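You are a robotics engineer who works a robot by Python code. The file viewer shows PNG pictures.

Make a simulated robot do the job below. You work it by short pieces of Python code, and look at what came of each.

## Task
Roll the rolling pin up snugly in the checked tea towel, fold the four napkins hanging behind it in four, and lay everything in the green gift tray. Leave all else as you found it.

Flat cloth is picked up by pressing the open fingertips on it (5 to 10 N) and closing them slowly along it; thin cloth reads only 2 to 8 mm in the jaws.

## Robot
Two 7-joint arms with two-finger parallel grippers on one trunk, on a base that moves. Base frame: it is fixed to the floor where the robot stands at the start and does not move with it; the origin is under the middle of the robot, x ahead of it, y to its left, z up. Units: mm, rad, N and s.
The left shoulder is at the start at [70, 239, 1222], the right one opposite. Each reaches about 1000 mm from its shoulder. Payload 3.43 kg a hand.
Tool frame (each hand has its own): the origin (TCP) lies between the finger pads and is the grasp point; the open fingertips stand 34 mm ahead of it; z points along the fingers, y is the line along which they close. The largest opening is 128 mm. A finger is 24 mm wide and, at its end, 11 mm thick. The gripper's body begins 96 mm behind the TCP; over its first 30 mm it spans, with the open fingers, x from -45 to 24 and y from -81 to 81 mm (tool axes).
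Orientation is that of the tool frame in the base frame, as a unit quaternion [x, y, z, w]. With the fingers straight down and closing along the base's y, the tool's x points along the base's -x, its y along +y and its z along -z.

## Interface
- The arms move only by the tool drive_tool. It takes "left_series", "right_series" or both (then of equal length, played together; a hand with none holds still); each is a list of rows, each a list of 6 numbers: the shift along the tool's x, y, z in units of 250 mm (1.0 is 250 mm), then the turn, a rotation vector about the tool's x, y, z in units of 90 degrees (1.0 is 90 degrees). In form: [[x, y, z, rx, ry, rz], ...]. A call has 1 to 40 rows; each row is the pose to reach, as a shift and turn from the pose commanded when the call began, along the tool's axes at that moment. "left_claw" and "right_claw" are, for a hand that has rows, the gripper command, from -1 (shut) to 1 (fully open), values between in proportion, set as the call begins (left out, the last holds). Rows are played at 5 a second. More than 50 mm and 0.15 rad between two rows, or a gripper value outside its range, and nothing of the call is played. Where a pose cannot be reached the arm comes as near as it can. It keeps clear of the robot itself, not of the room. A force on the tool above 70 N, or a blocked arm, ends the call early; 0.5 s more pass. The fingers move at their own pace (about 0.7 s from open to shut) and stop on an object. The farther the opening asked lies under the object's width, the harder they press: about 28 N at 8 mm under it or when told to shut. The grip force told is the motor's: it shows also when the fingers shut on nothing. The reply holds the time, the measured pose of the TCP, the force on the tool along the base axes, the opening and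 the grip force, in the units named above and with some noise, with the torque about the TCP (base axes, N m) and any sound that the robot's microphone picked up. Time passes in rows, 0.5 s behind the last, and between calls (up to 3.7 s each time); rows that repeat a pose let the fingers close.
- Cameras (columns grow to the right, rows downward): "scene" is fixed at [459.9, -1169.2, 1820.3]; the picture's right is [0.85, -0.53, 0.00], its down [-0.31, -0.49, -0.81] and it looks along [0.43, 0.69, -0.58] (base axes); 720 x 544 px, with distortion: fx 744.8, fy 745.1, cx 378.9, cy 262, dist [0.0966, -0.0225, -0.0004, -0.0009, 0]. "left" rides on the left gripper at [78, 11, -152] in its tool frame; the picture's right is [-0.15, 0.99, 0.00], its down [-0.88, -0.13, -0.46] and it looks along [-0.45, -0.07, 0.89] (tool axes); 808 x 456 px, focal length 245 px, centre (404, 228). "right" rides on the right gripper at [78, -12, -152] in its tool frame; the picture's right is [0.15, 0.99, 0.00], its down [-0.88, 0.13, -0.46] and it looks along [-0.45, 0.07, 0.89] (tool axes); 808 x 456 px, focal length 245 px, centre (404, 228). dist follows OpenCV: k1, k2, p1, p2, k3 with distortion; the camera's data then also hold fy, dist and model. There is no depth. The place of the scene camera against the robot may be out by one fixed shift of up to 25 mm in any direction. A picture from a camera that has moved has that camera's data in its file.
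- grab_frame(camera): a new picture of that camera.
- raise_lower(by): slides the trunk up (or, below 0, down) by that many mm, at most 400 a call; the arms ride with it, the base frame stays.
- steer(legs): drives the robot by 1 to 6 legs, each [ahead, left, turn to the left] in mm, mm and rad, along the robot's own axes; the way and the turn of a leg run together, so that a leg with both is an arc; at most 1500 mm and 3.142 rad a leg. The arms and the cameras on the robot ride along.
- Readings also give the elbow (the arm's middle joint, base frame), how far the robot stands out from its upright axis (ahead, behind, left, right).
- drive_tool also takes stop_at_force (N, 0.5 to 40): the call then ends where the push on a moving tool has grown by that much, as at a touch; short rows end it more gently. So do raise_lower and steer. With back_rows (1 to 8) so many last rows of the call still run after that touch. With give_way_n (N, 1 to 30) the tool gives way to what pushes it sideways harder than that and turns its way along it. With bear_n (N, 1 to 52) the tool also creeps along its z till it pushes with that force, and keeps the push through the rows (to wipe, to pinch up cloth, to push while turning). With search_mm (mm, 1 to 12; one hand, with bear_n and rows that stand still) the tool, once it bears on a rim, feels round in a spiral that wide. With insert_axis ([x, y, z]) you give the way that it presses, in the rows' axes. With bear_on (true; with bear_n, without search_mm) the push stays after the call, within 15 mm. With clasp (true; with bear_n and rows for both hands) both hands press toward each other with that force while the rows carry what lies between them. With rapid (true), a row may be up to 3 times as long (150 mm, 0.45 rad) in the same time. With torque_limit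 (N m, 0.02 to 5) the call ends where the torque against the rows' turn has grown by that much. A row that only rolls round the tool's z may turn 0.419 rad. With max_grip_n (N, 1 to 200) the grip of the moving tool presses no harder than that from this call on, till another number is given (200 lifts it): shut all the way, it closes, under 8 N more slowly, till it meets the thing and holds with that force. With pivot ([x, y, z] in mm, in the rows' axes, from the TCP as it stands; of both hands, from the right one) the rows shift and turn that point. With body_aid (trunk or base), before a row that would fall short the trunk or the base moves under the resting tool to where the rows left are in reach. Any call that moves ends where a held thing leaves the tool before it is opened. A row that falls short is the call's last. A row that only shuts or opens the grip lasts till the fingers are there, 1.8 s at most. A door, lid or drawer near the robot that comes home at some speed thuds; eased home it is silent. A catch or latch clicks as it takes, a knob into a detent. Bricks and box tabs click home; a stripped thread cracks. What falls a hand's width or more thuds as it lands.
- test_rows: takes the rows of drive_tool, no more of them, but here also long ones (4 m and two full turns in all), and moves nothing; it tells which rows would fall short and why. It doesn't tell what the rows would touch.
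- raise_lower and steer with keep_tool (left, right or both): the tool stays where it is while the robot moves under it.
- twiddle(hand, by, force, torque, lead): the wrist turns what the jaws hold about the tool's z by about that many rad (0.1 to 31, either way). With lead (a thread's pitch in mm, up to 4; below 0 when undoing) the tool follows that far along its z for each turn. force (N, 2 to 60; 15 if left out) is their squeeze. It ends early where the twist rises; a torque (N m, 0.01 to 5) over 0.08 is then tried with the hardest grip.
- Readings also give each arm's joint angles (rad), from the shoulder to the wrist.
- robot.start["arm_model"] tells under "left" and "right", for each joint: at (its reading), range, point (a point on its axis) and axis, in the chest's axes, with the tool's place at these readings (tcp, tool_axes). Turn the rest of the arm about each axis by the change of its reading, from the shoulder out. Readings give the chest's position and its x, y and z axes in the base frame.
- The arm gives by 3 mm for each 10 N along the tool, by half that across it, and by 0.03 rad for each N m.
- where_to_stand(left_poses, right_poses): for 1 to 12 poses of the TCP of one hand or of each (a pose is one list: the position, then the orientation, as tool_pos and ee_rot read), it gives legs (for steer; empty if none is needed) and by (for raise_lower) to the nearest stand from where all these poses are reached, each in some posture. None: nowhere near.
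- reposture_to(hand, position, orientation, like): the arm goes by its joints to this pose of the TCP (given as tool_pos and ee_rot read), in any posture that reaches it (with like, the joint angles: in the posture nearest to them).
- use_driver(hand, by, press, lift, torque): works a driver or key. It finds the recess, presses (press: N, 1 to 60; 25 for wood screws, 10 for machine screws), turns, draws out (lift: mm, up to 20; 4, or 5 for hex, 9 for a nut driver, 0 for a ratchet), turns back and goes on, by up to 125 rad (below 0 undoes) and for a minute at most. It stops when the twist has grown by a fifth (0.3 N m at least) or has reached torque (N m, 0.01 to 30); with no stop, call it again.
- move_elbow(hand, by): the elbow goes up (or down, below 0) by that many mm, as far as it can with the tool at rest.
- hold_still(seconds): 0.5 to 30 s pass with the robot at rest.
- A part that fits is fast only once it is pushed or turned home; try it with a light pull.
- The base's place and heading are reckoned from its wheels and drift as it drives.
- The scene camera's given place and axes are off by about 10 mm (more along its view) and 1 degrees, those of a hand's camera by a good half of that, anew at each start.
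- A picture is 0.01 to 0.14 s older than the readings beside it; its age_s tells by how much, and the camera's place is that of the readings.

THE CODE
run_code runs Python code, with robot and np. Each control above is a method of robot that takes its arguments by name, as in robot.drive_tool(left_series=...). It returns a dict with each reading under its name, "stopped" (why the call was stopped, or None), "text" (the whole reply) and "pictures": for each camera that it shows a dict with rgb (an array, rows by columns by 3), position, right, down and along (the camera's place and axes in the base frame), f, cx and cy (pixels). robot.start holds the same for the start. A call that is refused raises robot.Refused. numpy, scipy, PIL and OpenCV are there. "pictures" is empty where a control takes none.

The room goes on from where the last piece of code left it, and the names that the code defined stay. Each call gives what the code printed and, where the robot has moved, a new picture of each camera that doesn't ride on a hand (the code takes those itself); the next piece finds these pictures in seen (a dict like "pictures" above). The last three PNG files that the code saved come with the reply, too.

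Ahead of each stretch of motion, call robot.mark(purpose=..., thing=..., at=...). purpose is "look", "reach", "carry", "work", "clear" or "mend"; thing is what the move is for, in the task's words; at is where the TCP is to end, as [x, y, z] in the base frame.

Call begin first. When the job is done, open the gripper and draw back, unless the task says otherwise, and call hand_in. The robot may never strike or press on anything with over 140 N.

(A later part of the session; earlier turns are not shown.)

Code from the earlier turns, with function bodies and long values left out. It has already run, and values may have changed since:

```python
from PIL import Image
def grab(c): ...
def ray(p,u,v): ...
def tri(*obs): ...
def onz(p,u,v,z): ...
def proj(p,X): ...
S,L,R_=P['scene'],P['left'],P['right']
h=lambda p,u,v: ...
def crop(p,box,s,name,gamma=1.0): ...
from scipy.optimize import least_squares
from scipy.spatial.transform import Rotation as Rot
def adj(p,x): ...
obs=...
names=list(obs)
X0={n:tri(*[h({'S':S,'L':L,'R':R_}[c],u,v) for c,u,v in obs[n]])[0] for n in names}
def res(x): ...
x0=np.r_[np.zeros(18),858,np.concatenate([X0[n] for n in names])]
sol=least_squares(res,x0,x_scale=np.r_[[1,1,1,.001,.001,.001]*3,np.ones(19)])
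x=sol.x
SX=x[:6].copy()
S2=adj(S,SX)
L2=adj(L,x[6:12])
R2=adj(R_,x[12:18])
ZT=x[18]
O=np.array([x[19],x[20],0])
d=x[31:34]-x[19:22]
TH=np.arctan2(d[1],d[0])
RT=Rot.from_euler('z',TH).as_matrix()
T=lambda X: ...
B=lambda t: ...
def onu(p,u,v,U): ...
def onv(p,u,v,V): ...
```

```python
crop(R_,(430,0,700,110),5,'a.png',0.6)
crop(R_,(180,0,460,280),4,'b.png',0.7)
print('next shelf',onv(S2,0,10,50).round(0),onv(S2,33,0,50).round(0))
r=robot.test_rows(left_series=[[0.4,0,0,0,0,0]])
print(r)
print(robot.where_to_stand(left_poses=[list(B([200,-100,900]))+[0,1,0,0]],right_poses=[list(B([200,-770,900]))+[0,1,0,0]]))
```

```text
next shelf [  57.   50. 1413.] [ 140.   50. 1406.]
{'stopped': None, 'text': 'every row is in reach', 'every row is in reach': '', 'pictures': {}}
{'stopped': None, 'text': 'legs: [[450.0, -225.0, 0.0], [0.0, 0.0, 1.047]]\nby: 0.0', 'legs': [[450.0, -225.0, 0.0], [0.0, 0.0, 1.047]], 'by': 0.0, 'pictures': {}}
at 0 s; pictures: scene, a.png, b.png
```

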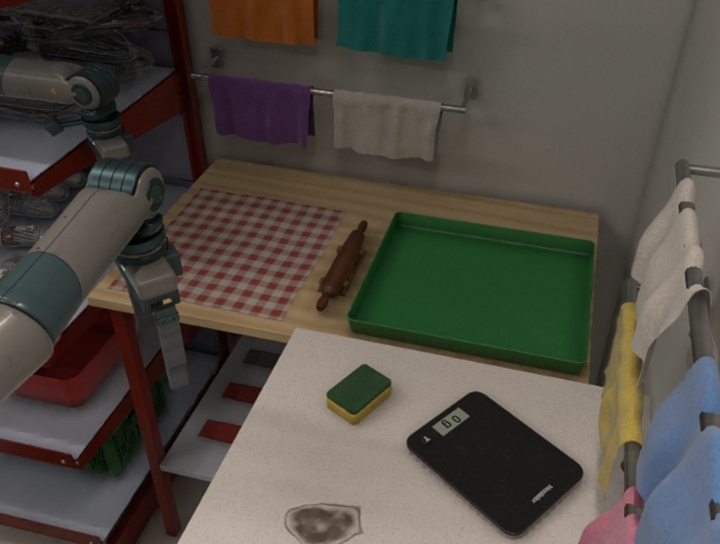

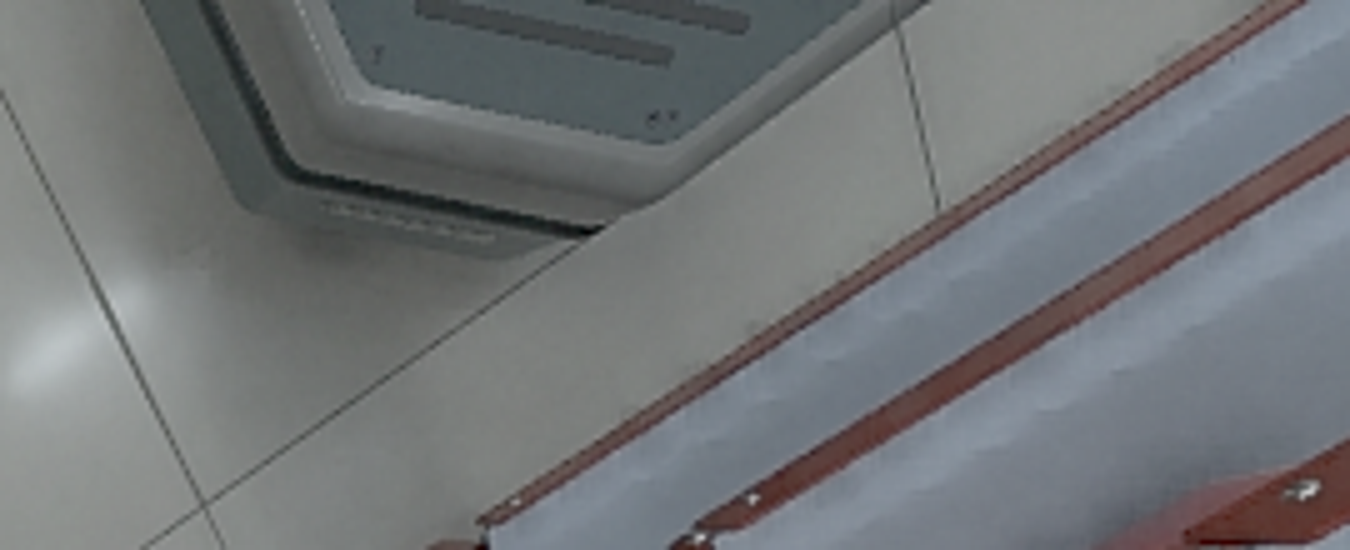

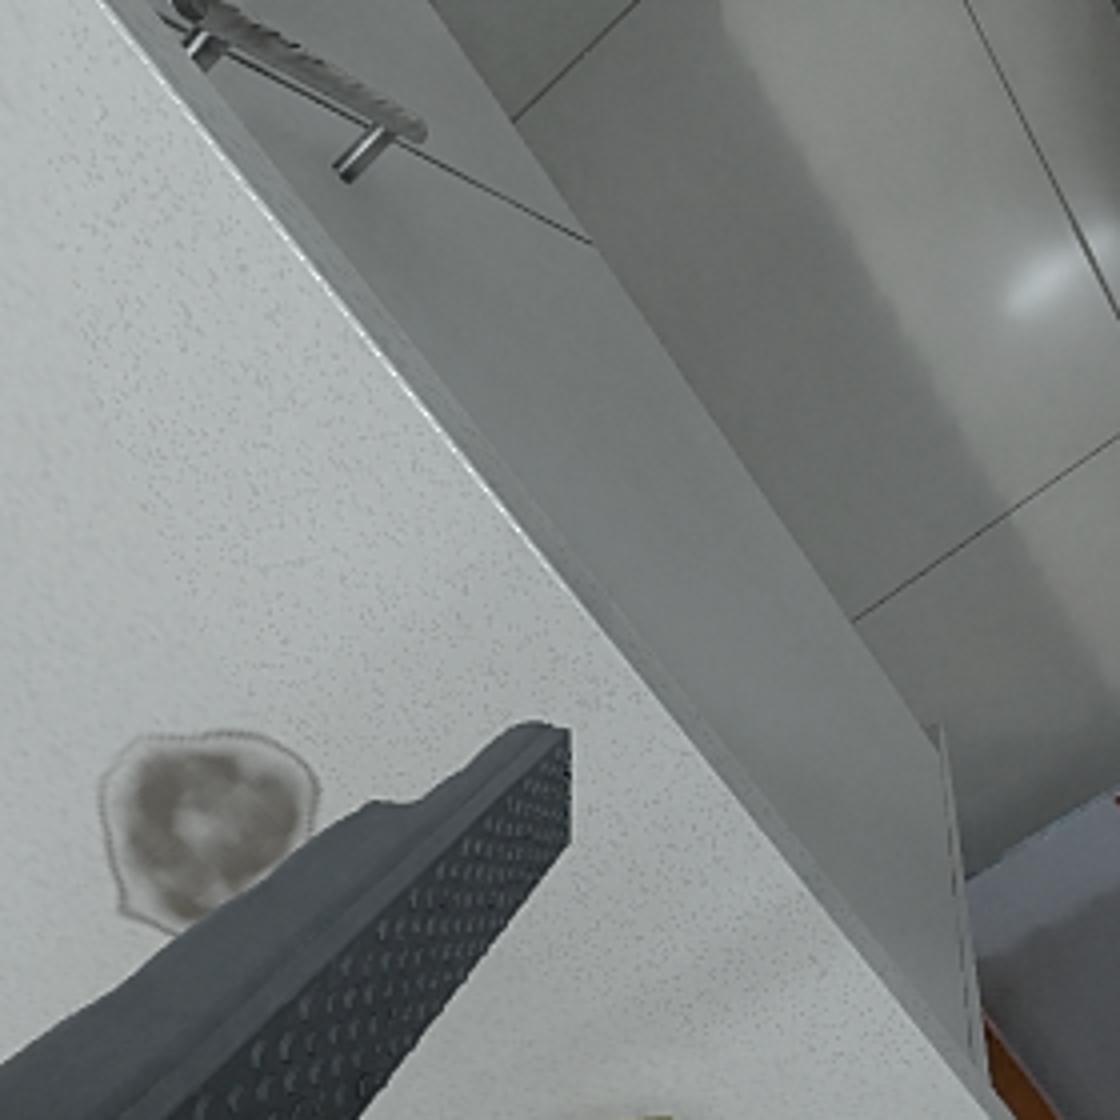

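```python
print('base corners',onz(R2,478.6,41.4,30).round(0),onz(R2,530,51.6,30).round(0),onz(R2,458,0,30).round(0))
q4=lambda u,v:(170+(u-1.5)/4,(v-1.5)/4)
for n,(u,v,U) in dict(pTL=(155,300,520),pTR=(567,347,520),pBL=(190,537,510),pBR=(545,597,505),wTL=(652,357,520),wTR=(1087,410,520),wBL=(658,590,510),wBR=(1050,647,510),oBL=(170,137,510),oBR=(577,182,510),tBL=(667,181,510),tBR=(1103,245,510)).items():
    print(n,onu(S2,*q4(u,v),U).round(0))
print('purple corner via R',tri((S2,*q4(190,537)),(R2,420+1340/4,100+1278/4)), T(tri((S2,*q4(190,537)),(R2,420+1340/4,100+1278/4))[0]))
print('pile',[T(onz(S2,u/3,v/3,1120)).round(0) for u,v in [(0,360),(130,365),(260,335),(400,250),(460,190)]])
print('glass',T(onz(R2,65,235,911)).round(0),'sponge',T(onz(*h(S2,715,810),911)).round(0))
print('cab face',T(onz(R2,180+930/4,730/4,100)).round(0),T(onz(R2,180+430/4,0,100)).round(0))
AM=robot.start['arm_model']
def rotm(a,t):
    a=np.array(a,float);a/=np.linalg.norm(a);K=np.array([[0,-a[2],a[1]],[a[2],0,-a[0]],[-a[1],a[0],0]])
    return np.eye(3)+np.sin(t)*K+(1-np.cos(t))*K@K
def fk(side,q):
    m=AM[side];Rm=np.eye(3);t=np.zeros(3);pts=[];axs=[]
    for i in range(7):
        p=np.array(m['point'][i]);a=np.array(m['axis'][i])
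        pts.append(Rm@p+t);axs.append(Rm@a)
        Ri=rotm(a,q[i]-m['at'][i]);t=Rm@(p-Ri@p)+t;Rm=Rm@Ri
    return Rm@np.array(m['tcp'])+t,Rm@np.array(m['tool_axes']).T,np.array(pts),np.array(axs)
for s in('left','right'):
    p,Rm,pts,axs=fk(s,[0]*7);print(s,p.round(0),Rm.round(2));print(pts.round(0));print(axs.round(2))
```

```text
base corners [272. -98.  30.] [273. 122.  30.] [ 159. -213.   30.]
pTL [ 520.  -59. 1137.]
pTR [ 520. -316. 1138.]
pBL [510. -64. 990.]
pBR [ 505. -297.  984.]
wTL [ 520. -367. 1138.]
wTR [ 520. -620. 1135.]
wBL [ 510. -368.  995.]
wBR [ 510. -608.  991.]
oBL [ 510.  -89. 1239.]
oBR [ 510. -331. 1238.]
tBL [ 510. -383. 1244.]
tBR [ 510. -626. 1232.]
purple corner via R (array([1007.1,  444. ,  992.4]), [0.1, 0.1]) [504.8177556  -67.00951584 992.4       ]
pile [array([ 205.,  266., 1120.]), array([ 223.,  178., 1120.]), array([ 293.,  121., 1120.]), array([ 460.,  105., 1120.]), array([ 585.,  122., 1120.])]
glass [-542. -916.  911.] sponge [-196. -634.  911.]
cab face [ -79. -505.  100.] [-900. -509.  100.]
left [   69.   240. -1000.] [[-1. -0.  0.]
 [-0.  1. -0.]
 [-0. -0. -1.]]
[[  64.  164.    1.]
 [  64.  240.    1.]
 [  65.  240. -128.]
 [  99.  240. -428.]
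 [  67.  240. -536.]
 [  68.  240. -764.]
 [  68.  240. -819.]]
[[ 0. -1.  0.]
 [ 1.  0.  0.]
 [-0.  0.  1.]
 [ 0. -1.  0.]
 [-0.  0.  1.]
 [ 0. -1.  0.]
 [-0.  0.  1.]]
right [   69.  -239. -1000.] [[-1. -0.  0.]
 [-0.  1. -0.]
 [-0. -0. -1.]]
[[  64. -162.    1.]
 [  64. -239.    1.]
 [  65. -239. -128.]
 [  99. -239. -427.]
 [  67. -239. -535.]
 [  68. -239. -764.]
 [  68. -239. -819.]]
[[ 0. -1.  0.]
 [-1. -0. -0.]
 [ 0. -0. -1.]
 [ 0. -1.  0.]
 [ 0. -0. -1.]
 [ 0. -1.  0.]
 [ 0. -0. -1.]]
at 0 s; pictures: none, as the robot has not moved
```

```python
LIM=np.array(AM['left']['range'])
def chestT(stand):  # stand=(u,v,heading_deg in table frame,z) -> R,t  chest->table
    Rc=Rot.from_euler('z',stand[2],degrees=True).as_matrix()
    return Rc,np.array([stand[0],stand[1],stand[3]])+Rc@np.array([6,0,0])
def jac(side,q):
    p,Rm,pts,axs=fk(side,q)
    return p,Rm,pts,np.vstack([np.cross(axs,p-pts).T/1000,axs.T])
def ik(side,q,p,Rm,W=None,it=30,pull=None):
    q=np.array(q,float);W=np.ones(7) if W is None else W
    for k in range(it):
        p0,R0,pts,J=jac(side,q)
        e=np.r_[(p-p0)/1000,Rot.from_matrix(Rm@R0.T).as_rotvec()]
        if np.linalg.norm(e)<2e-5 and pull is None:break
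        Ji=(W[:,None]*J.T)@np.linalg.inv((J*W)@J.T+1e-5*np.eye(6))
        dq=Ji@e
        if pull is not None and k<it-8: dq+=(np.eye(7)-Ji@J)@(0.5*(pull-q))
        m=np.abs(dq).max()
        if m>0.3:dq*=0.3/m
        q=np.clip(q+dq,LIM[:,0],LIM[:,1])
    p0,R0,pts,J=jac(side,q)
    return q,np.linalg.norm(p-p0),np.linalg.norm(Rot.from_matrix(Rm@R0.T).as_rotvec())
def ori(psi,pitch=0,lean=0):
    # fingers down, camera side at azimuth psi (table frame); lean: tips swing to +v; pitch: tips swing to +u
    c,s=np.cos(np.radians(psi)),np.sin(np.radians(psi))
    x=np.array([c,s,0]);z=np.array([0,0,-1.]);M=np.c_[x,np.cross(z,x),z]
    return Rot.from_euler('y',-pitch,degrees=True).as_matrix()@Rot.from_euler('x',lean,degrees=True).as_matrix()@M
BOX={'shA':([-5,45,1080],[620,1200,1125]),'brA':([150,45,1020],[620,60,1125]),'shB':([-5,45,1400],[620,1200,1700]),'brB':([200,45,1340],[620,60,1400]),
'pile':([200,105,1120],[620,1200,1400]),'low':([-125,45,0],[620,1200,800]),'lowst':([100,80,0],[620,1200,920]),'post':([560,5,0],[630,60,2000]),
'counter':([-2000,-1030,0],[-41,-469,911]),'table':([0,-1000,820],[613,0,858]),'wall':([625,-1100,0],[700,1200,2500]),'rwall':([-2000,-1200,1000],[0,-900,2000]),'glass':([-620,-990,900],[-470,-850,1200]),
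'napk':([500,-690,985],[625,-10,1390]),'tray':([25,-995,858],[420,-545,900])}
def spheres(side,q):
    p,Rm,pts,axs=fk(side,q);out=[]
    for a in np.linspace(0,1,7):out.append((pts[1]+(pts[3]-pts[1])*a,62,'up'))
    for a in np.linspace(0.15,1,7):out.append((pts[3]+(pts[5]-pts[3])*a,52,'fore'))
    out.append((p+Rm@[0,0,-180],48,'wr'));out.append((p+Rm@[80,0,-155],25,'cam'))
    for y in(-48,0,48):out.append((p+Rm@[-10,y,-122],36,'body'))
    return out
def clear(side,q,Rc,tc,skip=()):
    best=(1e9,)
    for c,r,n in spheres(side,q):
        X=Rc@c+tc
        for k,(lo,hi) in BOX.items():
            if k in skip:continue
            d=np.linalg.norm(np.maximum(0,np.maximum(np.array(lo)-X,X-np.array(hi))))-r
            if d<best[0]:best=(round(d),n,k)
    return best
KEYL={'flap0':([50,-100,892],ori(90)),'flap1':([200,-100,930],ori(90)),'purple':([500,-100,1145],ori(90,55,10)),'orange':([500,-125,1390],ori(90,55,10)),'white':([500,-410,1145],ori(90,55,-10)),'teal':([500,-425,1390],ori(90,55,-10)),'lay':([200,-180,895],ori(90))}
KEYR={'pin':([212,-482,905],ori(0)),'put':([160,-217,900],ori(-90)),'flap0':([50,-335,892],ori(-90)),'palm0':([130,-217,925],ori(0,80)),'palm1':([500,-217,915],ori(0,80)),'roll':([425,-217,905],ori(-90,20)),'trayb':([360,-770,910],ori(-90,20,-10)),'purple':([500,-275,1145],ori(-90,55,10)),'teal':([500,-585,1390],ori(-90,55)),'trayn':([220,-800,905],ori(0,5))}
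for st in [(-360,-170,-10,1420),(-360,-170,-20,1420)]:
    Rc,tc=chestT(st);print(st)
    for side,K,seed in(('left',KEYL,np.array([0.6,-0.1,0,1.2,0,-1.5,-1.3])),('right',KEYR,np.array([1.1,0.5,-1.2,1.2,-1.7,1.3,1.0]))):
        for n,(p,M) in K.items():
            q,e,a=ik(side,seed,Rc.T@(np.array(p)-tc),Rc.T@M,it=60,pull=seed)
            print(' ',side,n,q.round(2),round(e),round(a,2),(Rc@fk(side,q)[2][3]+tc).round(0),clear(side,q,Rc,tc))
```

```text
(-360, -170, -10, 1420)
  left flap0 [-0.05 -0.15 -0.17  2.1  -0.17 -2.01 -1.31] 14 0.06 [-249.  -15.  996.] (49, 'cam', 'shA')
  left flap1 [ 0.31 -0.12 -0.08  1.78 -0.1  -2.01 -1.34] 21 0.09 [ -98.  -26. 1026.] (42, 'cam', 'brA')
  left purple [ 0.69 -0.06 -0.18  1.5  -0.42 -1.34 -1.18] 0 0.0 [  38.  -28. 1112.] (9, 'up', 'shA')
  left orange [ 1.1  -0.1  -0.2   1.49 -0.37 -1.74 -1.3 ] 0 0.0 [ 131.  -61. 1256.] (33, 'up', 'shB')
  left white [ 0.9  -0.39 -0.28  0.92 -0.43 -1.01 -0.96] 0 0.0 [  46. -171. 1204.] (36, 'body', 'napk')
  left teal [ 1.29 -0.4  -0.26  0.91 -0.27 -1.35 -1.01] 15 0.02 [ 100. -185. 1345.] (70, 'up', 'shB')
  left lay [ 0.32 -0.21 -0.17  1.6  -0.15 -1.96 -1.23] 0 0.0 [-104.  -67. 1035.] (91, 'fore', 'shA')
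  right pin [ 1.03  0.58 -1.47  1.47 -2.    1.33  0.74] 0 0.0 [ -47. -678. 1233.] (92, 'body', 'tray')
  right put [ 0.78  0.13 -1.25  1.52 -2.36  1.67  2.61] 0 0.0 [ -30. -496. 1126.] (128, 'body', 'table')
  right flap0 [ 0.57  0.45 -1.15  1.95 -2.43  1.75  2.62] 0 0.0 [-137. -615. 1093.] (120, 'up', 'counter')
  right palm0 [ 1.21 -0.33 -2.57  1.77 -2.86  1.97  2.77] 47 0.29 [  54. -329. 1254.] (76, 'body', 'table')
  right palm1 [ 0.88 -0.4  -2.57  0.03 -2.86  0.59  2.57] 58 0.47 [ -22. -286. 1154.] (12, 'body', 'table')
  right roll [ 1.11 -0.27 -1.43  0.36 -2.18  0.95  2.15] 0 0.0 [  52. -339. 1245.] (36, 'body', 'napk')
  right trayb [ 1.05  0.54 -1.24  0.64 -2.06  0.9   1.59] 0 0.0 [ -32. -667. 1242.] (69, 'body', 'tray')
  right purple [ 0.98  0.07 -0.85  1.23 -2.79  0.98  2.16] 0 0.0 [  29. -489. 1200.] (36, 'body', 'napk')
  right teal [ 1.41  0.52 -0.92  1.21 -2.28  1.14  1.94] 0 0.0 [  13. -670. 1382.] (86, 'body', 'napk')
  right trayn [ 1.01  0.81 -1.3   0.94 -1.79  1.14 -0.06] 0 0.0 [-113. -750. 1260.] (78, 'fore', 'rwall')
(-360, -170, -20, 1420)
  left flap0 [-0.13 -0.13 -0.    2.2  -0.15 -2.01 -1.31] 15 0.07 [-249.  -15.  995.] (49, 'cam', 'shA')
  left flap1 [ 0.24 -0.04  0.09  1.91 -0.07 -2.01 -1.34] 33 0.14 [ -92.  -28. 1012.] (43, 'cam', 'brA')
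  left purple [ 0.6   0.08 -0.04  1.66 -0.4  -1.42 -1.22] 0 0.0 [  53.  -32. 1088.] (7, 'up', 'shA')
  left orange [ 1.04  0.08 -0.11  1.67 -0.37 -1.84 -1.35] 0 0.0 [ 161.  -73. 1234.] (38, 'up', 'shB')
  left white [ 0.81 -0.23 -0.2   1.19 -0.41 -1.13 -1.02] 0 0.0 [  57. -178. 1159.] (36, 'body', 'napk')
  left teal [ 1.19 -0.27 -0.18  1.18 -0.33 -1.49 -1.1 ] 0 0.0 [ 119. -215. 1301.] (75, 'up', 'shB')
  left lay [ 0.25 -0.13 -0.02  1.75 -0.13 -2.01 -1.22] 0 0.0 [ -98.  -68. 1018.] (86, 'up', 'shA')
  right pin [ 1.08  0.34 -1.52  1.28 -1.98  1.34  0.63] 0 0.0 [ -68. -650. 1230.] (92, 'body', 'tray')
  right put [ 0.83 -0.05 -1.34  1.36 -2.34  1.62  2.52] 0 0.0 [ -55. -478. 1141.] (128, 'body', 'table')
  right flap0 [ 0.65  0.29 -1.24  1.83 -2.42  1.74  2.53] 0 0.0 [-161. -597. 1094.] (120, 'body', 'table')
  right palm0 [ 1.21 -0.4  -2.57  1.7  -2.86  1.85  2.72] 17 0.37 [  19. -367. 1259.] (72, 'body', 'table')
  right palm1 [ 0.98 -0.35 -2.57  0.37 -2.86  0.78  2.65] 179 0.61 [ -23. -372. 1180.] (-2, 'body', 'table')
  right roll [ 1.08 -0.4  -1.49  0.13 -2.14  0.89  2.02] 124 0.13 [  11. -349. 1246.] (66, 'body', 'napk')
  right trayb [ 1.16  0.12 -1.33  0.08 -1.84  0.81  1.24] 22 0.01 [  -9. -573. 1258.] (64, 'body', 'tray')
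  right purple [ 1.07 -0.14 -0.97  0.98 -2.72  0.85  2.11] 0 0.0 [   9. -466. 1236.] (36, 'body', 'napk')
  right teal [ 1.5   0.25 -1.03  0.96 -2.2   1.03  1.86] 0 0.0 [  -7. -639. 1410.] (86, 'body', 'napk')
  right trayn [ 1.1   0.5  -1.34  0.66 -1.8   1.17 -0.2 ] 0 0.0 [-106. -707. 1253.] (90, 'body', 'tray')
at 0 s; pictures: none, as the robot has not moved
```

```python
from scipy.spatial.transform import Slerp
ST=dict(robot.start);CMD={};LOG=[]
def meas(side,r=None):
    r=r or ST
    return np.array(r[side+'_tool_pos'],float),Rot.from_quat(r[side+'_ee_rot']).as_matrix()
def sync(*sides):
    for s in sides or('left','right'):CMD[s]=meas(s)
sync()
def cur(side):
    p,M=CMD[side];return T(p),RT.T@M
def show(r,sides=('left','right')):
    print('t',r.get('clock'),'stopped:',r['stopped'],{k:v for k,v in r.items() if 'sound' in k or 'heard' in k})
    for s in sides:
        if s+'_tool_pos' not in r:continue
        p,M=meas(s,r)
        print(' ',s,'p',T(p).round(1),'z',(RT.T@M[:,2]).round(2),'F',(np.array(r[s+'_contact_force'])@RT).round(1),'w',r[s+'_width'],'g',r[s+'_grasp_force'],'elb',T(r[s+'_elbow']).round(0),'q',np.round(r[s+'_joint angles'],2),clear(s,r[s+'_joint angles'],*chest_now()))
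def chest_now():
    return RT.T@np.array(ST['chest axes']).T,T(ST['chest position'])
def upd(r):
    ST.update({k:v for k,v in r.items() if k!='pictures'});LOG.append({k:v for k,v in r.items() if k!='pictures'});return r
def dense(start,wps,m=40):
    ps=[np.array(start[0],float)];Ms=[start[1]]
    for p,M in wps:
        p0,M0=ps[-1],Ms[-1];M=M0 if M is None else M
        rv=Rot.from_matrix(M@M0.T).as_rotvec()
        for a in np.linspace(0,1,m+1)[1:]:
            ps.append(p0+(np.array(p,float)-p0)*a);Ms.append(Rot.from_rotvec(rv*a).as_matrix()@M0)
    return np.array(ps),np.array(Ms)
def plan(paths,step=35,rstep=0.125,n=None,ease=True,starts=None):
    D={s:dense((starts or {}).get(s) or cur(s),w) for s,w in paths.items()}
    cost=None
    for s,(ps,Ms) in D.items():
        c=np.maximum(np.linalg.norm(np.diff(ps,axis=0),axis=1)/step,(Rot.from_matrix(Ms[1:])*Rot.from_matrix(Ms[:-1]).inv()).magnitude()/rstep)
        cost=c if cost is None else np.maximum(cost,c)
    cs=np.r_[0,np.cumsum(cost+1e-9)]
    N=n or int(np.ceil(cs[-1]-1e-4))+(1 if ease and cs[-1]>2 else 0);N=max(N,1)
    w=np.ones(N)
    if ease and N>=4:w[0]=w[-1]=0.5
    tt=np.interp(np.cumsum(w)/w.sum()*cs[-1],cs,np.arange(len(cs)))
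    out={}
    for s,(ps,Ms) in D.items():
        sl=Slerp(np.arange(len(ps)),Rot.from_matrix(Ms));tt=np.clip(tt,0,len(ps)-1)
        out[s]=[(np.array([np.interp(t,np.arange(len(ps)),ps[:,i]) for i in range(3)]),sl(t).as_matrix()) for t in tt]
    return out
def torows(side,poses):
    p0,M0=cur(side)
    return [[float(v) for v in np.r_[M0.T@(p-p0)/250,Rot.from_matrix(M0.T@M).as_rotvec()/(np.pi/2)]] for p,M in poses]
WIK=np.ones(7)
def sim(side,poses,q=None,ch=None,skip=(),verbose=True):
    Rc,tc=ch or chest_now();q=np.array(ST[side+'_joint angles'] if q is None else q);worst=(1e9,);me=0;ml=9
    for p,M in poses:
        q,e,a=ik(side,q,Rc.T@(p-tc),Rc.T@M,WIK);c=clear(side,q,Rc,tc,skip);me=max(me,e+200*a);ml=min(ml,np.minimum(q-LIM[:,0],LIM[:,1]-q).min())
        if c[0]<worst[0]:worst=c
    if verbose:print(' sim',side,len(poses),'q',q.round(2),'elb',(Rc@fk(side,q)[2][3]+tc).round(0),'err',round(me),'lim',round(ml,2),worst)
    return q
claw=lambda w:float(np.clip(w/64-1,-1,1))
def play(pl,lw=None,rw=None,hold=0,**kw):
    a={}
    for s,poses in pl.items():
        a[s+'_series']=torows(s,poses+[poses[-1]]*hold)
    if lw is not None:a['left_claw']=claw(lw)
    if rw is not None:a['right_claw']=claw(rw)
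    r=upd(robot.drive_tool(**a,**kw))
    for s,poses in pl.items():
        CMD[s]=(B(poses[-1][0]),RT@poses[-1][1])
        if r['stopped'] or 'bear_n' in kw: sync(s)
    show(r,list(pl));return r
def test(pl):
    print(robot.test_rows(**{s+'_series':torows(s,p) for s,p in pl.items()})['text'])
def mark(purpose,thing,at):robot.mark(purpose=purpose,thing=thing,at=[float(v) for v in B(at)])
# right hand: to the place over the pin as seen from the coming stand
hd=-np.degrees(TH)
tgt=T([617,-208,1060])
pl=plan({'right':[(T([612,-282,1088]),ori(95+hd)),(tgt,ori(10+hd))]},rstep=0.135)
qs=sim('right',pl['right']);test(pl)
mark('reach','rolling pin',[212,-482,905])
r=play(pl)
print(r['text'])
```

```text
sim right 23 q [ 1.9   0.65 -1.86  1.72 -1.33  1.45  0.84] elb [-555. -343. 1328.] err 0 lim 0.31 (269, 'body', 'counter')
every row is in reach
t 5.9 stopped: None {}
  right p [-223.9 -281.6 1061.2] z [-0.  0. -1.] F [-1.3 -0.8  0.9] w 128.0 g 0.1 elb [-558. -343. 1331.] q [ 1.91  0.66 -1.86  1.74 -1.32  1.46  0.85] (281, 'body', 'counter')
clock: 5.9
left_tool_pos: [702.2, 206.2, 1015.8]
left_ee_rot: [0.0, 1.0, 0.0, -0.001]
left_contact_force: [0.0, -0.4, -0.3]
left_ft_torque: [0.08, 0.02, 0.01]
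left_width: 128.0
left_grasp_force: 0.1
left_joint angles: [1.621, 0.557, -1.566, 1.407, -1.536, 1.607, -2.29]
left_elbow: [451.0, 438.0, 1242.0]
right_tool_pos: [615.2, -206.8, 1061.2]
right_ee_rot: [0.996, 0.089, -0.002, 0.0]
right_contact_force: [-0.4, -1.5, 0.9]
right_ft_torque: [0.28, -0.08, 0.0]
right_width: 128.0
right_grasp_force: 0.1
right_joint angles: [1.906, 0.661, -1.855, 1.744, -1.325, 1.456, 0.853]
right_elbow: [411.0, -478.0, 1331.0]
right joints allow a turn about the tool's z of: [2.443, -3.84]
trunk travel left (down, up): [-702.0, 238.0]
robot x, y, heading: [-1.2, 0.4, -0.004]
stands out: [760.0, 300.0, 510.0, 560.0]
chest position: [5.8, -0.1, 1222.2]
chest axes: [[1.0, 0.0, -0.0047], [0.0, 1.0, 0.0001], [0.0047, -0.0001, 1.0]]
at 6 s; pictures: scene
```

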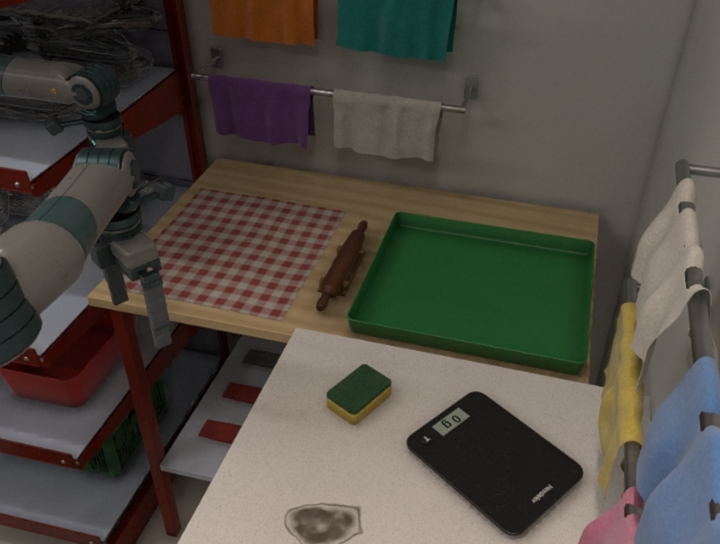

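```python
def view(c,name=None,s=2,gamma=0.75,rot=0):
    p=grab(c);a=(p['rgb'].astype(float)/255)**gamma
    im=Image.fromarray((a*255).astype(np.uint8));im=im.resize((im.width*s,im.height*s),Image.BICUBIC)
    if rot:im=im.rotate(rot,expand=True)
    im.save(name or c+'.png');p['st']=dict(ST);return p
R1=view('right')
for z in(1000,1200,1400):print(z,T(onz(*h(S2,1207,988),z)).round(0),T(onz(*h(S2,1365,330),z)).round(0),T(onz(*h(S2,1160,1085),z)).round(0))
```

```text
1000 [ -339. -1013.  1000.] [  616. -1157.  1000.] [-419. -987. 1000.]
1200 [-502. -984. 1200.] [  222. -1094.  1200.] [-563. -965. 1200.]
1400 [-665. -956. 1400.] [ -173. -1030.  1400.] [-707. -942. 1400.]
at 6 s; pictures: right.png
```

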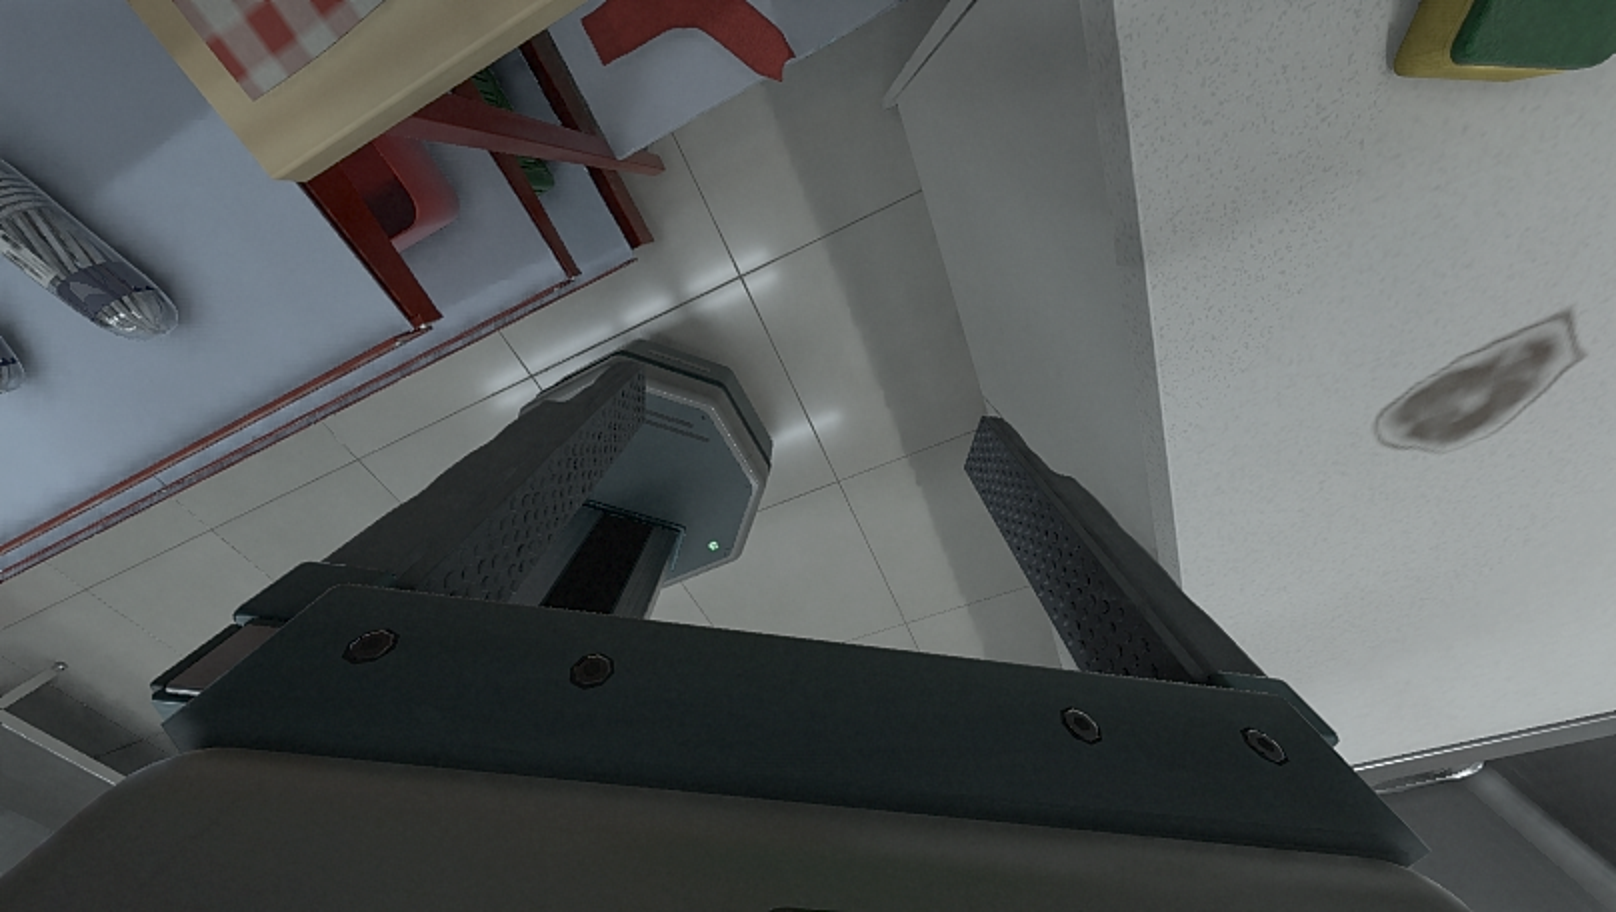

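```python
for n,a,b in [('low',(1057,210),(635,260)),('mid',(1140,213),(578,277)),('top',(1345,220),(428,327)),('foot',(1030,222),(653,240)),('cab',(831,362),(888,106)),('tFL',(1393,375),(275,178)),('wFL',(1367,421),(252,100)),('leg',(1008,290),(663,172))]:
    X,e=tri(h(R_,*a),h(R1,*b));print(n,T(X).round(0),e)
print('cab',[T(onz(*h(R1,u,v),100)).round(0) for u,v in[(900,110),(983,398),(1060,660)]])
print('base',[onz(*h(R1,u,v),z).round(0) for u,v,z in[(640,338,30),(733,370,30),(773,440,30),(740,555,280)]])
# left postures, inward elbow
for st in [(-365,-175,-10,1420),(-365,-175,-14,1420)]:
  Rc,tc=chestT(st);print(st)
  for seed in (np.array([0.5,-0.35,0.2,1.5,0.2,-1.7,-1.3]),):
    for n,(p,M) in KEYL.items():
        q,e,a=ik('left',seed,Rc.T@(np.array(p)-tc),Rc.T@M,it=60,pull=seed)
        print(' ',n,q.round(2),round(e),round(a,2),(Rc@fk('left',q)[2][3]+tc).round(0),clear('left',q,Rc,tc))
```

```text
low [-103.   59.  155.] [12.1, 12.1]
mid [-101.   58.  431.] [13.0, 13.0]
top [-100.   63.  750.] [8.4, 8.4]
foot [-78.  47.  20.] [14.1, 14.1]
cab [ -64. -507.   55.] [16.3, 16.3]
tFL [  5.   5. 847.] [6.2, 6.2]
wFL [ 38. -22. 850.] [5.6, 5.6]
leg [ 24. -55.  46.] [7.6, 7.6]
cab [array([ -77., -534.,  100.]), array([-700., -529.,  100.]), array([-1684.,  -527.,   100.])]
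base [array([288., 112.,  30.]), array([ 283., -120.,   30.]), array([ 130., -270.,   30.]), array([ -67., -264.,  280.])]
(-365, -175, -10, 1420)
  flap0 [-0.05 -0.19 -0.12  2.09 -0.22 -2.01 -1.39] 11 0.05 [-256.  -37. 1000.] (49, 'cam', 'shA')
  flap1 [ 0.32 -0.15 -0.02  1.77 -0.16 -2.01 -1.4 ] 19 0.08 [-104.  -43. 1029.] (41, 'cam', 'shA')
  purple [ 0.69 -0.1  -0.11  1.48 -0.46 -1.31 -1.25] 0 0.0 [  30.  -48. 1113.] (25, 'up', 'shA')
  orange [ 1.1  -0.12 -0.16  1.48 -0.4  -1.71 -1.33] 0 0.0 [ 124.  -73. 1257.] (41, 'up', 'shB')
  white [ 0.9  -0.4  -0.22  0.92 -0.46 -0.99 -1.  ] 2 0.0 [  39. -179. 1205.] (36, 'body', 'napk')
  teal [ 1.29 -0.4  -0.23  0.9  -0.29 -1.33 -1.04] 18 0.02 [  95. -189. 1345.] (76, 'up', 'shB')
  lay [ 0.32 -0.23 -0.12  1.59 -0.19 -1.95 -1.28] 0 0.0 [-109.  -80. 1037.] (102, 'fore', 'shA')
(-365, -175, -14, 1420)
  flap0 [-0.08 -0.19 -0.05  2.13 -0.22 -2.01 -1.4 ] 12 0.05 [-256.  -39.  999.] (49, 'cam', 'shA')
  flap1 [ 0.29 -0.12  0.04  1.82 -0.15 -2.01 -1.41] 24 0.1 [-101.  -46. 1023.] (41, 'cam', 'shA')
  purple [ 0.65 -0.05 -0.06  1.55 -0.45 -1.34 -1.26] 0 0.0 [  35.  -50. 1102.] (24, 'up', 'shA')
  orange [ 1.07 -0.05 -0.13  1.55 -0.4  -1.75 -1.36] 0 0.0 [ 136.  -78. 1247.] (41, 'up', 'shB')
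  white [ 0.86 -0.35 -0.18  1.03 -0.45 -1.04 -1.04] 0 0.0 [  42. -185. 1186.] (36, 'body', 'napk')
  teal [ 1.24 -0.38 -0.16  1.02 -0.35 -1.39 -1.09] 0 0.0 [  96. -211. 1326.] (86, 'body', 'napk')
  lay [ 0.3  -0.2  -0.07  1.65 -0.18 -1.97 -1.27] 0 0.0 [-107.  -80. 1030.] (100, 'up', 'shA')
at 6 s; pictures: none, as the robot has not moved
```

```python
STAND=(-360,-180,-12,1425)
Rc,tc=chestT(STAND)
seed=np.array([0.1,-0.35,0.1,2.0,-0.2,-1.6,-1.4])
for pose in [([60,-110,1010],ori(90,25)),([120,-110,1060],ori(90,45)),([160,-110,1130],ori(90,65))]:
    q1,e,a=ik('left',seed,Rc.T@(np.array(pose[0])-tc),Rc.T@pose[1],it=60,pull=seed);print(q1.round(2),e,a,(Rc@fk('left',q1)[2][3]+tc).round(0))
    q0=np.array(ST['left_joint angles']);R1c,t1c=chestT((-440,-175,-42.7,1425))
    pa,pb=fk('left',q0)[0],fk('left',q1)[0]
    for a in np.linspace(0,1,7):
        q=q0+(q1-q0)*a;p=fk('left',q)[0];d=(pb-pa)/np.linalg.norm(pb-pa);s=np.clip((p-pa)@d,0,np.linalg.norm(pb-pa))
        print('  ',p.round(0),(R1c@p+t1c).round(0),round(np.linalg.norm(p-pa-s*d)),clear('left',q,R1c,t1c))
```

```text
[-0.18 -0.33 -0.19  2.48 -0.48 -1.86 -1.56] 2.2914314707516465e-13 4.771820926234293e-16 [-311.  -92. 1023.]
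   [ 693.  208. -199.] [ 214. -496. 1226.] 0 (86, 'up', 'shB')
   [ 614.  -76. -218.] [ -36. -651. 1207.] 272 (110, 'up', 'shB')
   [ 537. -211.  -87.] [-185. -698. 1338.] 445 (133, 'up', 'shB')
   [ 566. -157.   25.] [-127. -678. 1450.] 446 (158, 'up', 'shB')
   [631.  -5. -36.] [  25. -611. 1389.] 276 (152, 'up', 'table')
   [ 587.  120. -238.] [  77. -489. 1187.] 78 (177, 'up', 'shB')
   [ 390.  156. -415.] [ -43. -329. 1010.] 0 (177, 'up', 'shB')
[-0.19 -0.3  -0.22  2.5  -0.5  -1.53 -1.53] 1.7053025658242404e-13 3.101590725861921e-16 [-312.  -81. 1020.]
   [ 693.  208. -199.] [ 214. -496. 1226.] 0 (86, 'up', 'shB')
   [ 607.  -65. -229.] [ -34. -638. 1196.] 260 (110, 'up', 'shB')
   [ 516. -207. -113.] [-197. -682. 1312.] 434 (132, 'up', 'shB')
   [ 527. -177.   11.] [-168. -666. 1436.] 463 (157, 'up', 'shB')
   [596. -39.  -7.] [ -24. -612. 1418.] 327 (149, 'up', 'table')
   [ 593.   99. -175.] [  68. -508. 1250.] 124 (177, 'up', 'shB')
   [ 449.  168. -365.] [   8. -360. 1060.] 0 (177, 'up', 'shB')
[-0.2  -0.27 -0.25  2.51 -0.53 -1.21 -1.49] 1.6513709574105755 0.0034774565355222753 [-313.  -69. 1016.]
   [ 693.  208. -199.] [ 214. -496. 1226.] 0 (86, 'up', 'shB')
   [ 601.  -53. -239.] [ -30. -625. 1186.] 244 (109, 'up', 'shB')
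   [ 498. -200. -139.] [-205. -664. 1286.] 407 (131, 'up', 'shB')
   [ 489. -191.   -9.] [-206. -651. 1416.] 460 (156, 'up', 'shB')
   [553. -69.  12.] [ -76. -605. 1437.] 368 (146, 'up', 'table')
   [ 581.   77. -113.] [  43. -517. 1312.] 175 (177, 'up', 'shB')
   [ 489.  176. -296.] [  43. -381. 1129.] 0 (177, 'up', 'shB')
at 6 s; pictures: none, as the robot has not moved
```

```python
Rc,tc=chestT(STAND)
WAIT=([-10,-90,965],ori(90,15))
for j2,j3 in [(-0.05,0.0),(-0.15,0.1),(0.1,0.0)]:
    seed=np.array([-0.1,j2,j3,2.2,0,-1.8,-1.4])
    q1,e,a=ik('left',seed,Rc.T@(np.array(WAIT[0])-tc),Rc.T@WAIT[1],it=60,pull=seed);print('wait',q1.round(2),round(e),fk('left',q1)[2][3].round(0))
    q=q1;st=(np.array(WAIT[0],float),WAIT[1])
    for n,pose in [('flap0',([50,-100,892],ori(90,8))),('flap1',([200,-100,940],ori(90,15))),('wait',WAIT),('white',([500,-410,1145],ori(90,55,-10))),('lay',([200,-180,895],ori(90,10))),('wait',WAIT),('purple',([500,-100,1145],ori(90,55,10))),('lay',([200,-180,895],ori(90,10))),('wait',WAIT),('orange',([500,-125,1390],ori(90,55,10))),('teal',([500,-425,1390],ori(90,60,-10)))]:
        pl=plan({'left':[pose]},starts={'left':st});print(n,end='');q=sim('left',pl['left'],q,(Rc,tc));st=pl['left'][-1]
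```

```text
wait [-0.29 -0.14 -0.27  2.5  -0.33 -1.98 -1.34] 0 [ -26.  173. -414.]
flap0 sim left 4 q [-0.16 -0.14 -0.14  2.18 -0.22 -1.91 -1.33] elb [-286.  -16. 1002.] err 0 lim 0.04 (35, 'cam', 'shA')
flap1 sim left 6 q [ 0.16 -0.11 -0.07  1.98 -0.17 -1.89 -1.37] elb [-152.  -27. 1011.] err 0 lim 0.09 (40, 'cam', 'shA')
wait sim left 8 q [-0.29 -0.13 -0.27  2.5  -0.33 -1.98 -1.33] elb [-343.   -4. 1010.] err 0 lim 0.02 (32, 'cam', 'shA')
white sim left 19 q [ 0.86 -0.34 -0.26  1.01 -0.42 -1.04 -0.99] elb [  46. -177. 1191.] err 0 lim 0.02 (36, 'body', 'napk')
lay sim left 14 q [ 0.2  -0.21 -0.14  1.75 -0.25 -1.81 -1.28] elb [-145.  -76. 1023.] err 0 lim 0.06 (45, 'body', 'napk')
wait sim left 8 q [-0.29 -0.13 -0.27  2.5  -0.33 -1.98 -1.33] elb [-343.   -4. 1010.] err 0 lim 0.02 (43, 'cam', 'shA')
purple sim left 17 q [ 0.66 -0.02 -0.14  1.54 -0.41 -1.35 -1.21] elb [  38.  -34. 1108.] err 0 lim 0.01 (11, 'up', 'shA')
lay sim left 13 q [ 0.2  -0.21 -0.13  1.75 -0.25 -1.81 -1.28] elb [-146.  -77. 1023.] err 0 lim 0.19 (14, 'up', 'shA')
wait sim left 8 q [-0.29 -0.14 -0.26  2.5  -0.33 -1.98 -1.34] elb [-344.   -7. 1011.] err 0 lim 0.02 (43, 'cam', 'shA')
orange sim left 20 q [ 1.06 -0.27  0.1   1.55 -0.62 -1.62 -1.56] elb [ 106. -146. 1254.] err 22 lim 0.0 (40, 'cam', 'shA')
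teal sim left 10 q [ 1.18 -0.4  -0.22  1.08 -0.38 -1.32 -1.09] elb [  89. -208. 1308.] err 1 lim 0.0 (72, 'up', 'shB')
wait [-0.31 -0.19 -0.23  2.5  -0.36 -1.96 -1.41] 0 [ -30.  152. -409.]
flap0 sim left 4 q [-0.16 -0.19 -0.11  2.18 -0.25 -1.89 -1.39] elb [-292.  -34. 1005.] err 0 lim 0.06 (35, 'cam', 'shA')
flap1 sim left 6 q [ 0.16 -0.15 -0.03  1.98 -0.21 -1.88 -1.42] elb [-156.  -43. 1013.] err 0 lim 0.1 (40, 'cam', 'shA')
wait sim left 8 q [-0.31 -0.18 -0.23  2.5  -0.36 -1.96 -1.4 ] elb [-351.  -24. 1015.] err 0 lim 0.02 (32, 'cam', 'shA')
white sim left 19 q [ 0.86 -0.37 -0.21  1.01 -0.44 -1.03 -1.02] elb [  41. -183. 1191.] err 0 lim 0.03 (36, 'body', 'napk')
lay sim left 14 q [ 0.2  -0.25 -0.09  1.75 -0.29 -1.8  -1.33] elb [-151.  -90. 1026.] err 0 lim 0.04 (45, 'body', 'napk')
wait sim left 8 q [-0.31 -0.19 -0.23  2.5  -0.36 -1.96 -1.4 ] elb [-351.  -25. 1015.] err 0 lim 0.02 (43, 'cam', 'shA')
purple sim left 17 q [ 0.65 -0.06 -0.1   1.54 -0.44 -1.33 -1.25] elb [  34.  -47. 1107.] err 0 lim 0.03 (22, 'up', 'shA')
lay sim left 13 q [ 0.2  -0.25 -0.09  1.75 -0.29 -1.8  -1.33] elb [-152.  -92. 1027.] err 0 lim 0.15 (24, 'up', 'shA')
wait sim left 8 q [-0.31 -0.19 -0.23  2.5  -0.36 -1.96 -1.41] elb [-353.  -28. 1016.] err 0 lim 0.02 (43, 'cam', 'shA')
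orange sim left 20 q [ 1.06 -0.27  0.1   1.55 -0.62 -1.62 -1.56] elb [ 106. -146. 1254.] err 22 lim 0.0 (40, 'cam', 'shA')
teal sim left 10 q [ 1.18 -0.4  -0.22  1.08 -0.38 -1.32 -1.09] elb [  89. -208. 1308.] err 1 lim 0.0 (72, 'up', 'shB')
wait [-0.28 -0.09 -0.3   2.5  -0.31 -2.   -1.28] 0 [ -22.  191. -417.]
flap0 sim left 4 q [-0.15 -0.1  -0.18  2.18 -0.18 -1.92 -1.28] elb [-281.   -1. 1000.] err 0 lim 0.02 (35, 'cam', 'shA')
flap1 sim left 6 q [ 0.16 -0.07 -0.1   1.98 -0.14 -1.9  -1.32] elb [-147.  -14. 1010.] err 0 lim 0.08 (40, 'cam', 'shA')
wait sim left 8 q [-0.28 -0.09 -0.3   2.5  -0.3  -2.   -1.28] elb [-335.   12. 1007.] err 0 lim 0.0 (32, 'cam', 'shA')
white sim left 19 q [ 0.87 -0.33 -0.29  1.01 -0.39 -1.05 -0.97] elb [  50. -171. 1191.] err 0 lim 0.01 (36, 'body', 'napk')
lay sim left 14 q [ 0.21 -0.18 -0.17  1.75 -0.21 -1.82 -1.23] elb [-140.  -63. 1021.] err 0 lim 0.08 (45, 'body', 'napk')
wait sim left 8 q [-0.28 -0.09 -0.3   2.5  -0.3  -2.   -1.27] elb [-334.   12. 1007.] err 0 lim 0.01 (43, 'cam', 'shA')
purple sim left 17 q [ 0.66 -0.   -0.17  1.54 -0.39 -1.36 -1.18] elb [  41.  -26. 1108.] err 1 lim 0.0 (3, 'up', 'shA')
lay sim left 13 q [ 0.21 -0.19 -0.16  1.75 -0.22 -1.82 -1.25] elb [-142.  -67. 1022.] err 0 lim 0.19 (7, 'up', 'shA')
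wait sim left 8 q [-0.28 -0.1  -0.29  2.5  -0.31 -1.99 -1.29] elb [-337.    7. 1008.] err 0 lim 0.01 (43, 'cam', 'shA')
orange sim left 20 q [ 1.06 -0.27  0.1   1.55 -0.62 -1.62 -1.56] elb [ 106. -146. 1254.] err 22 lim 0.0 (40, 'cam', 'shA')
teal sim left 10 q [ 1.18 -0.4  -0.22  1.08 -0.38 -1.32 -1.09] elb [  89. -208. 1308.] err 1 lim 0.0 (72, 'up', 'shB')
at 6 s; pictures: none, as the robot has not moved
```

```python
def rel(fn,**kw):
    r=upd(fn(**kw));sync();show(r);print(' base',T(list(r['robot x, y, heading'][:2])+[0]).round(0),round(np.degrees(r['robot x, y, heading'][2]-TH),1),'chest',T(r['chest position']).round(0),r['trunk travel left (down, up)']);return r
mark('reach','rolling pin',[212,-482,905])
d=B([-440,-178,0])[:2]-np.array(ST['robot x, y, heading'][:2]);hh=ST['robot x, y, heading'][2]
leg=[float(d[0]*np.cos(hh)+d[1]*np.sin(hh)),float(-d[0]*np.sin(hh)+d[1]*np.cos(hh)),0.0];print(leg)
r=rel(robot.steer,legs=[leg])
L3=view('left');R3=view('right');S3=view('scene')
```

```text
[388.28766641973675, -275.4134456305213, 0.0]
t 17.0 stopped: None {}
  left p [ 213.1 -501.  1016.2] z [-0.  0. -1.] F [-0.3  0.1  0.1] w 128.0 g 0.1 elb [ 186. -160. 1242.] q [ 1.62  0.56 -1.57  1.41 -1.54  1.61 -2.29] (122, 'up', 'shA')
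  right p [-131.  -745.9 1061.3] z [-0. -0. -1.] F [-0.4  0.3  0.7] w 128.0 g 0.1 elb [-466. -806. 1331.] q [ 1.91  0.66 -1.86  1.75 -1.33  1.46  0.86] (33, 'up', 'rwall')
 base [-440. -174.    0.] -42.7 chest [-438. -180. 1222.] [-703.0, 237.0]
at 17 s; pictures: scene, left.png, right.png, scene.png
```

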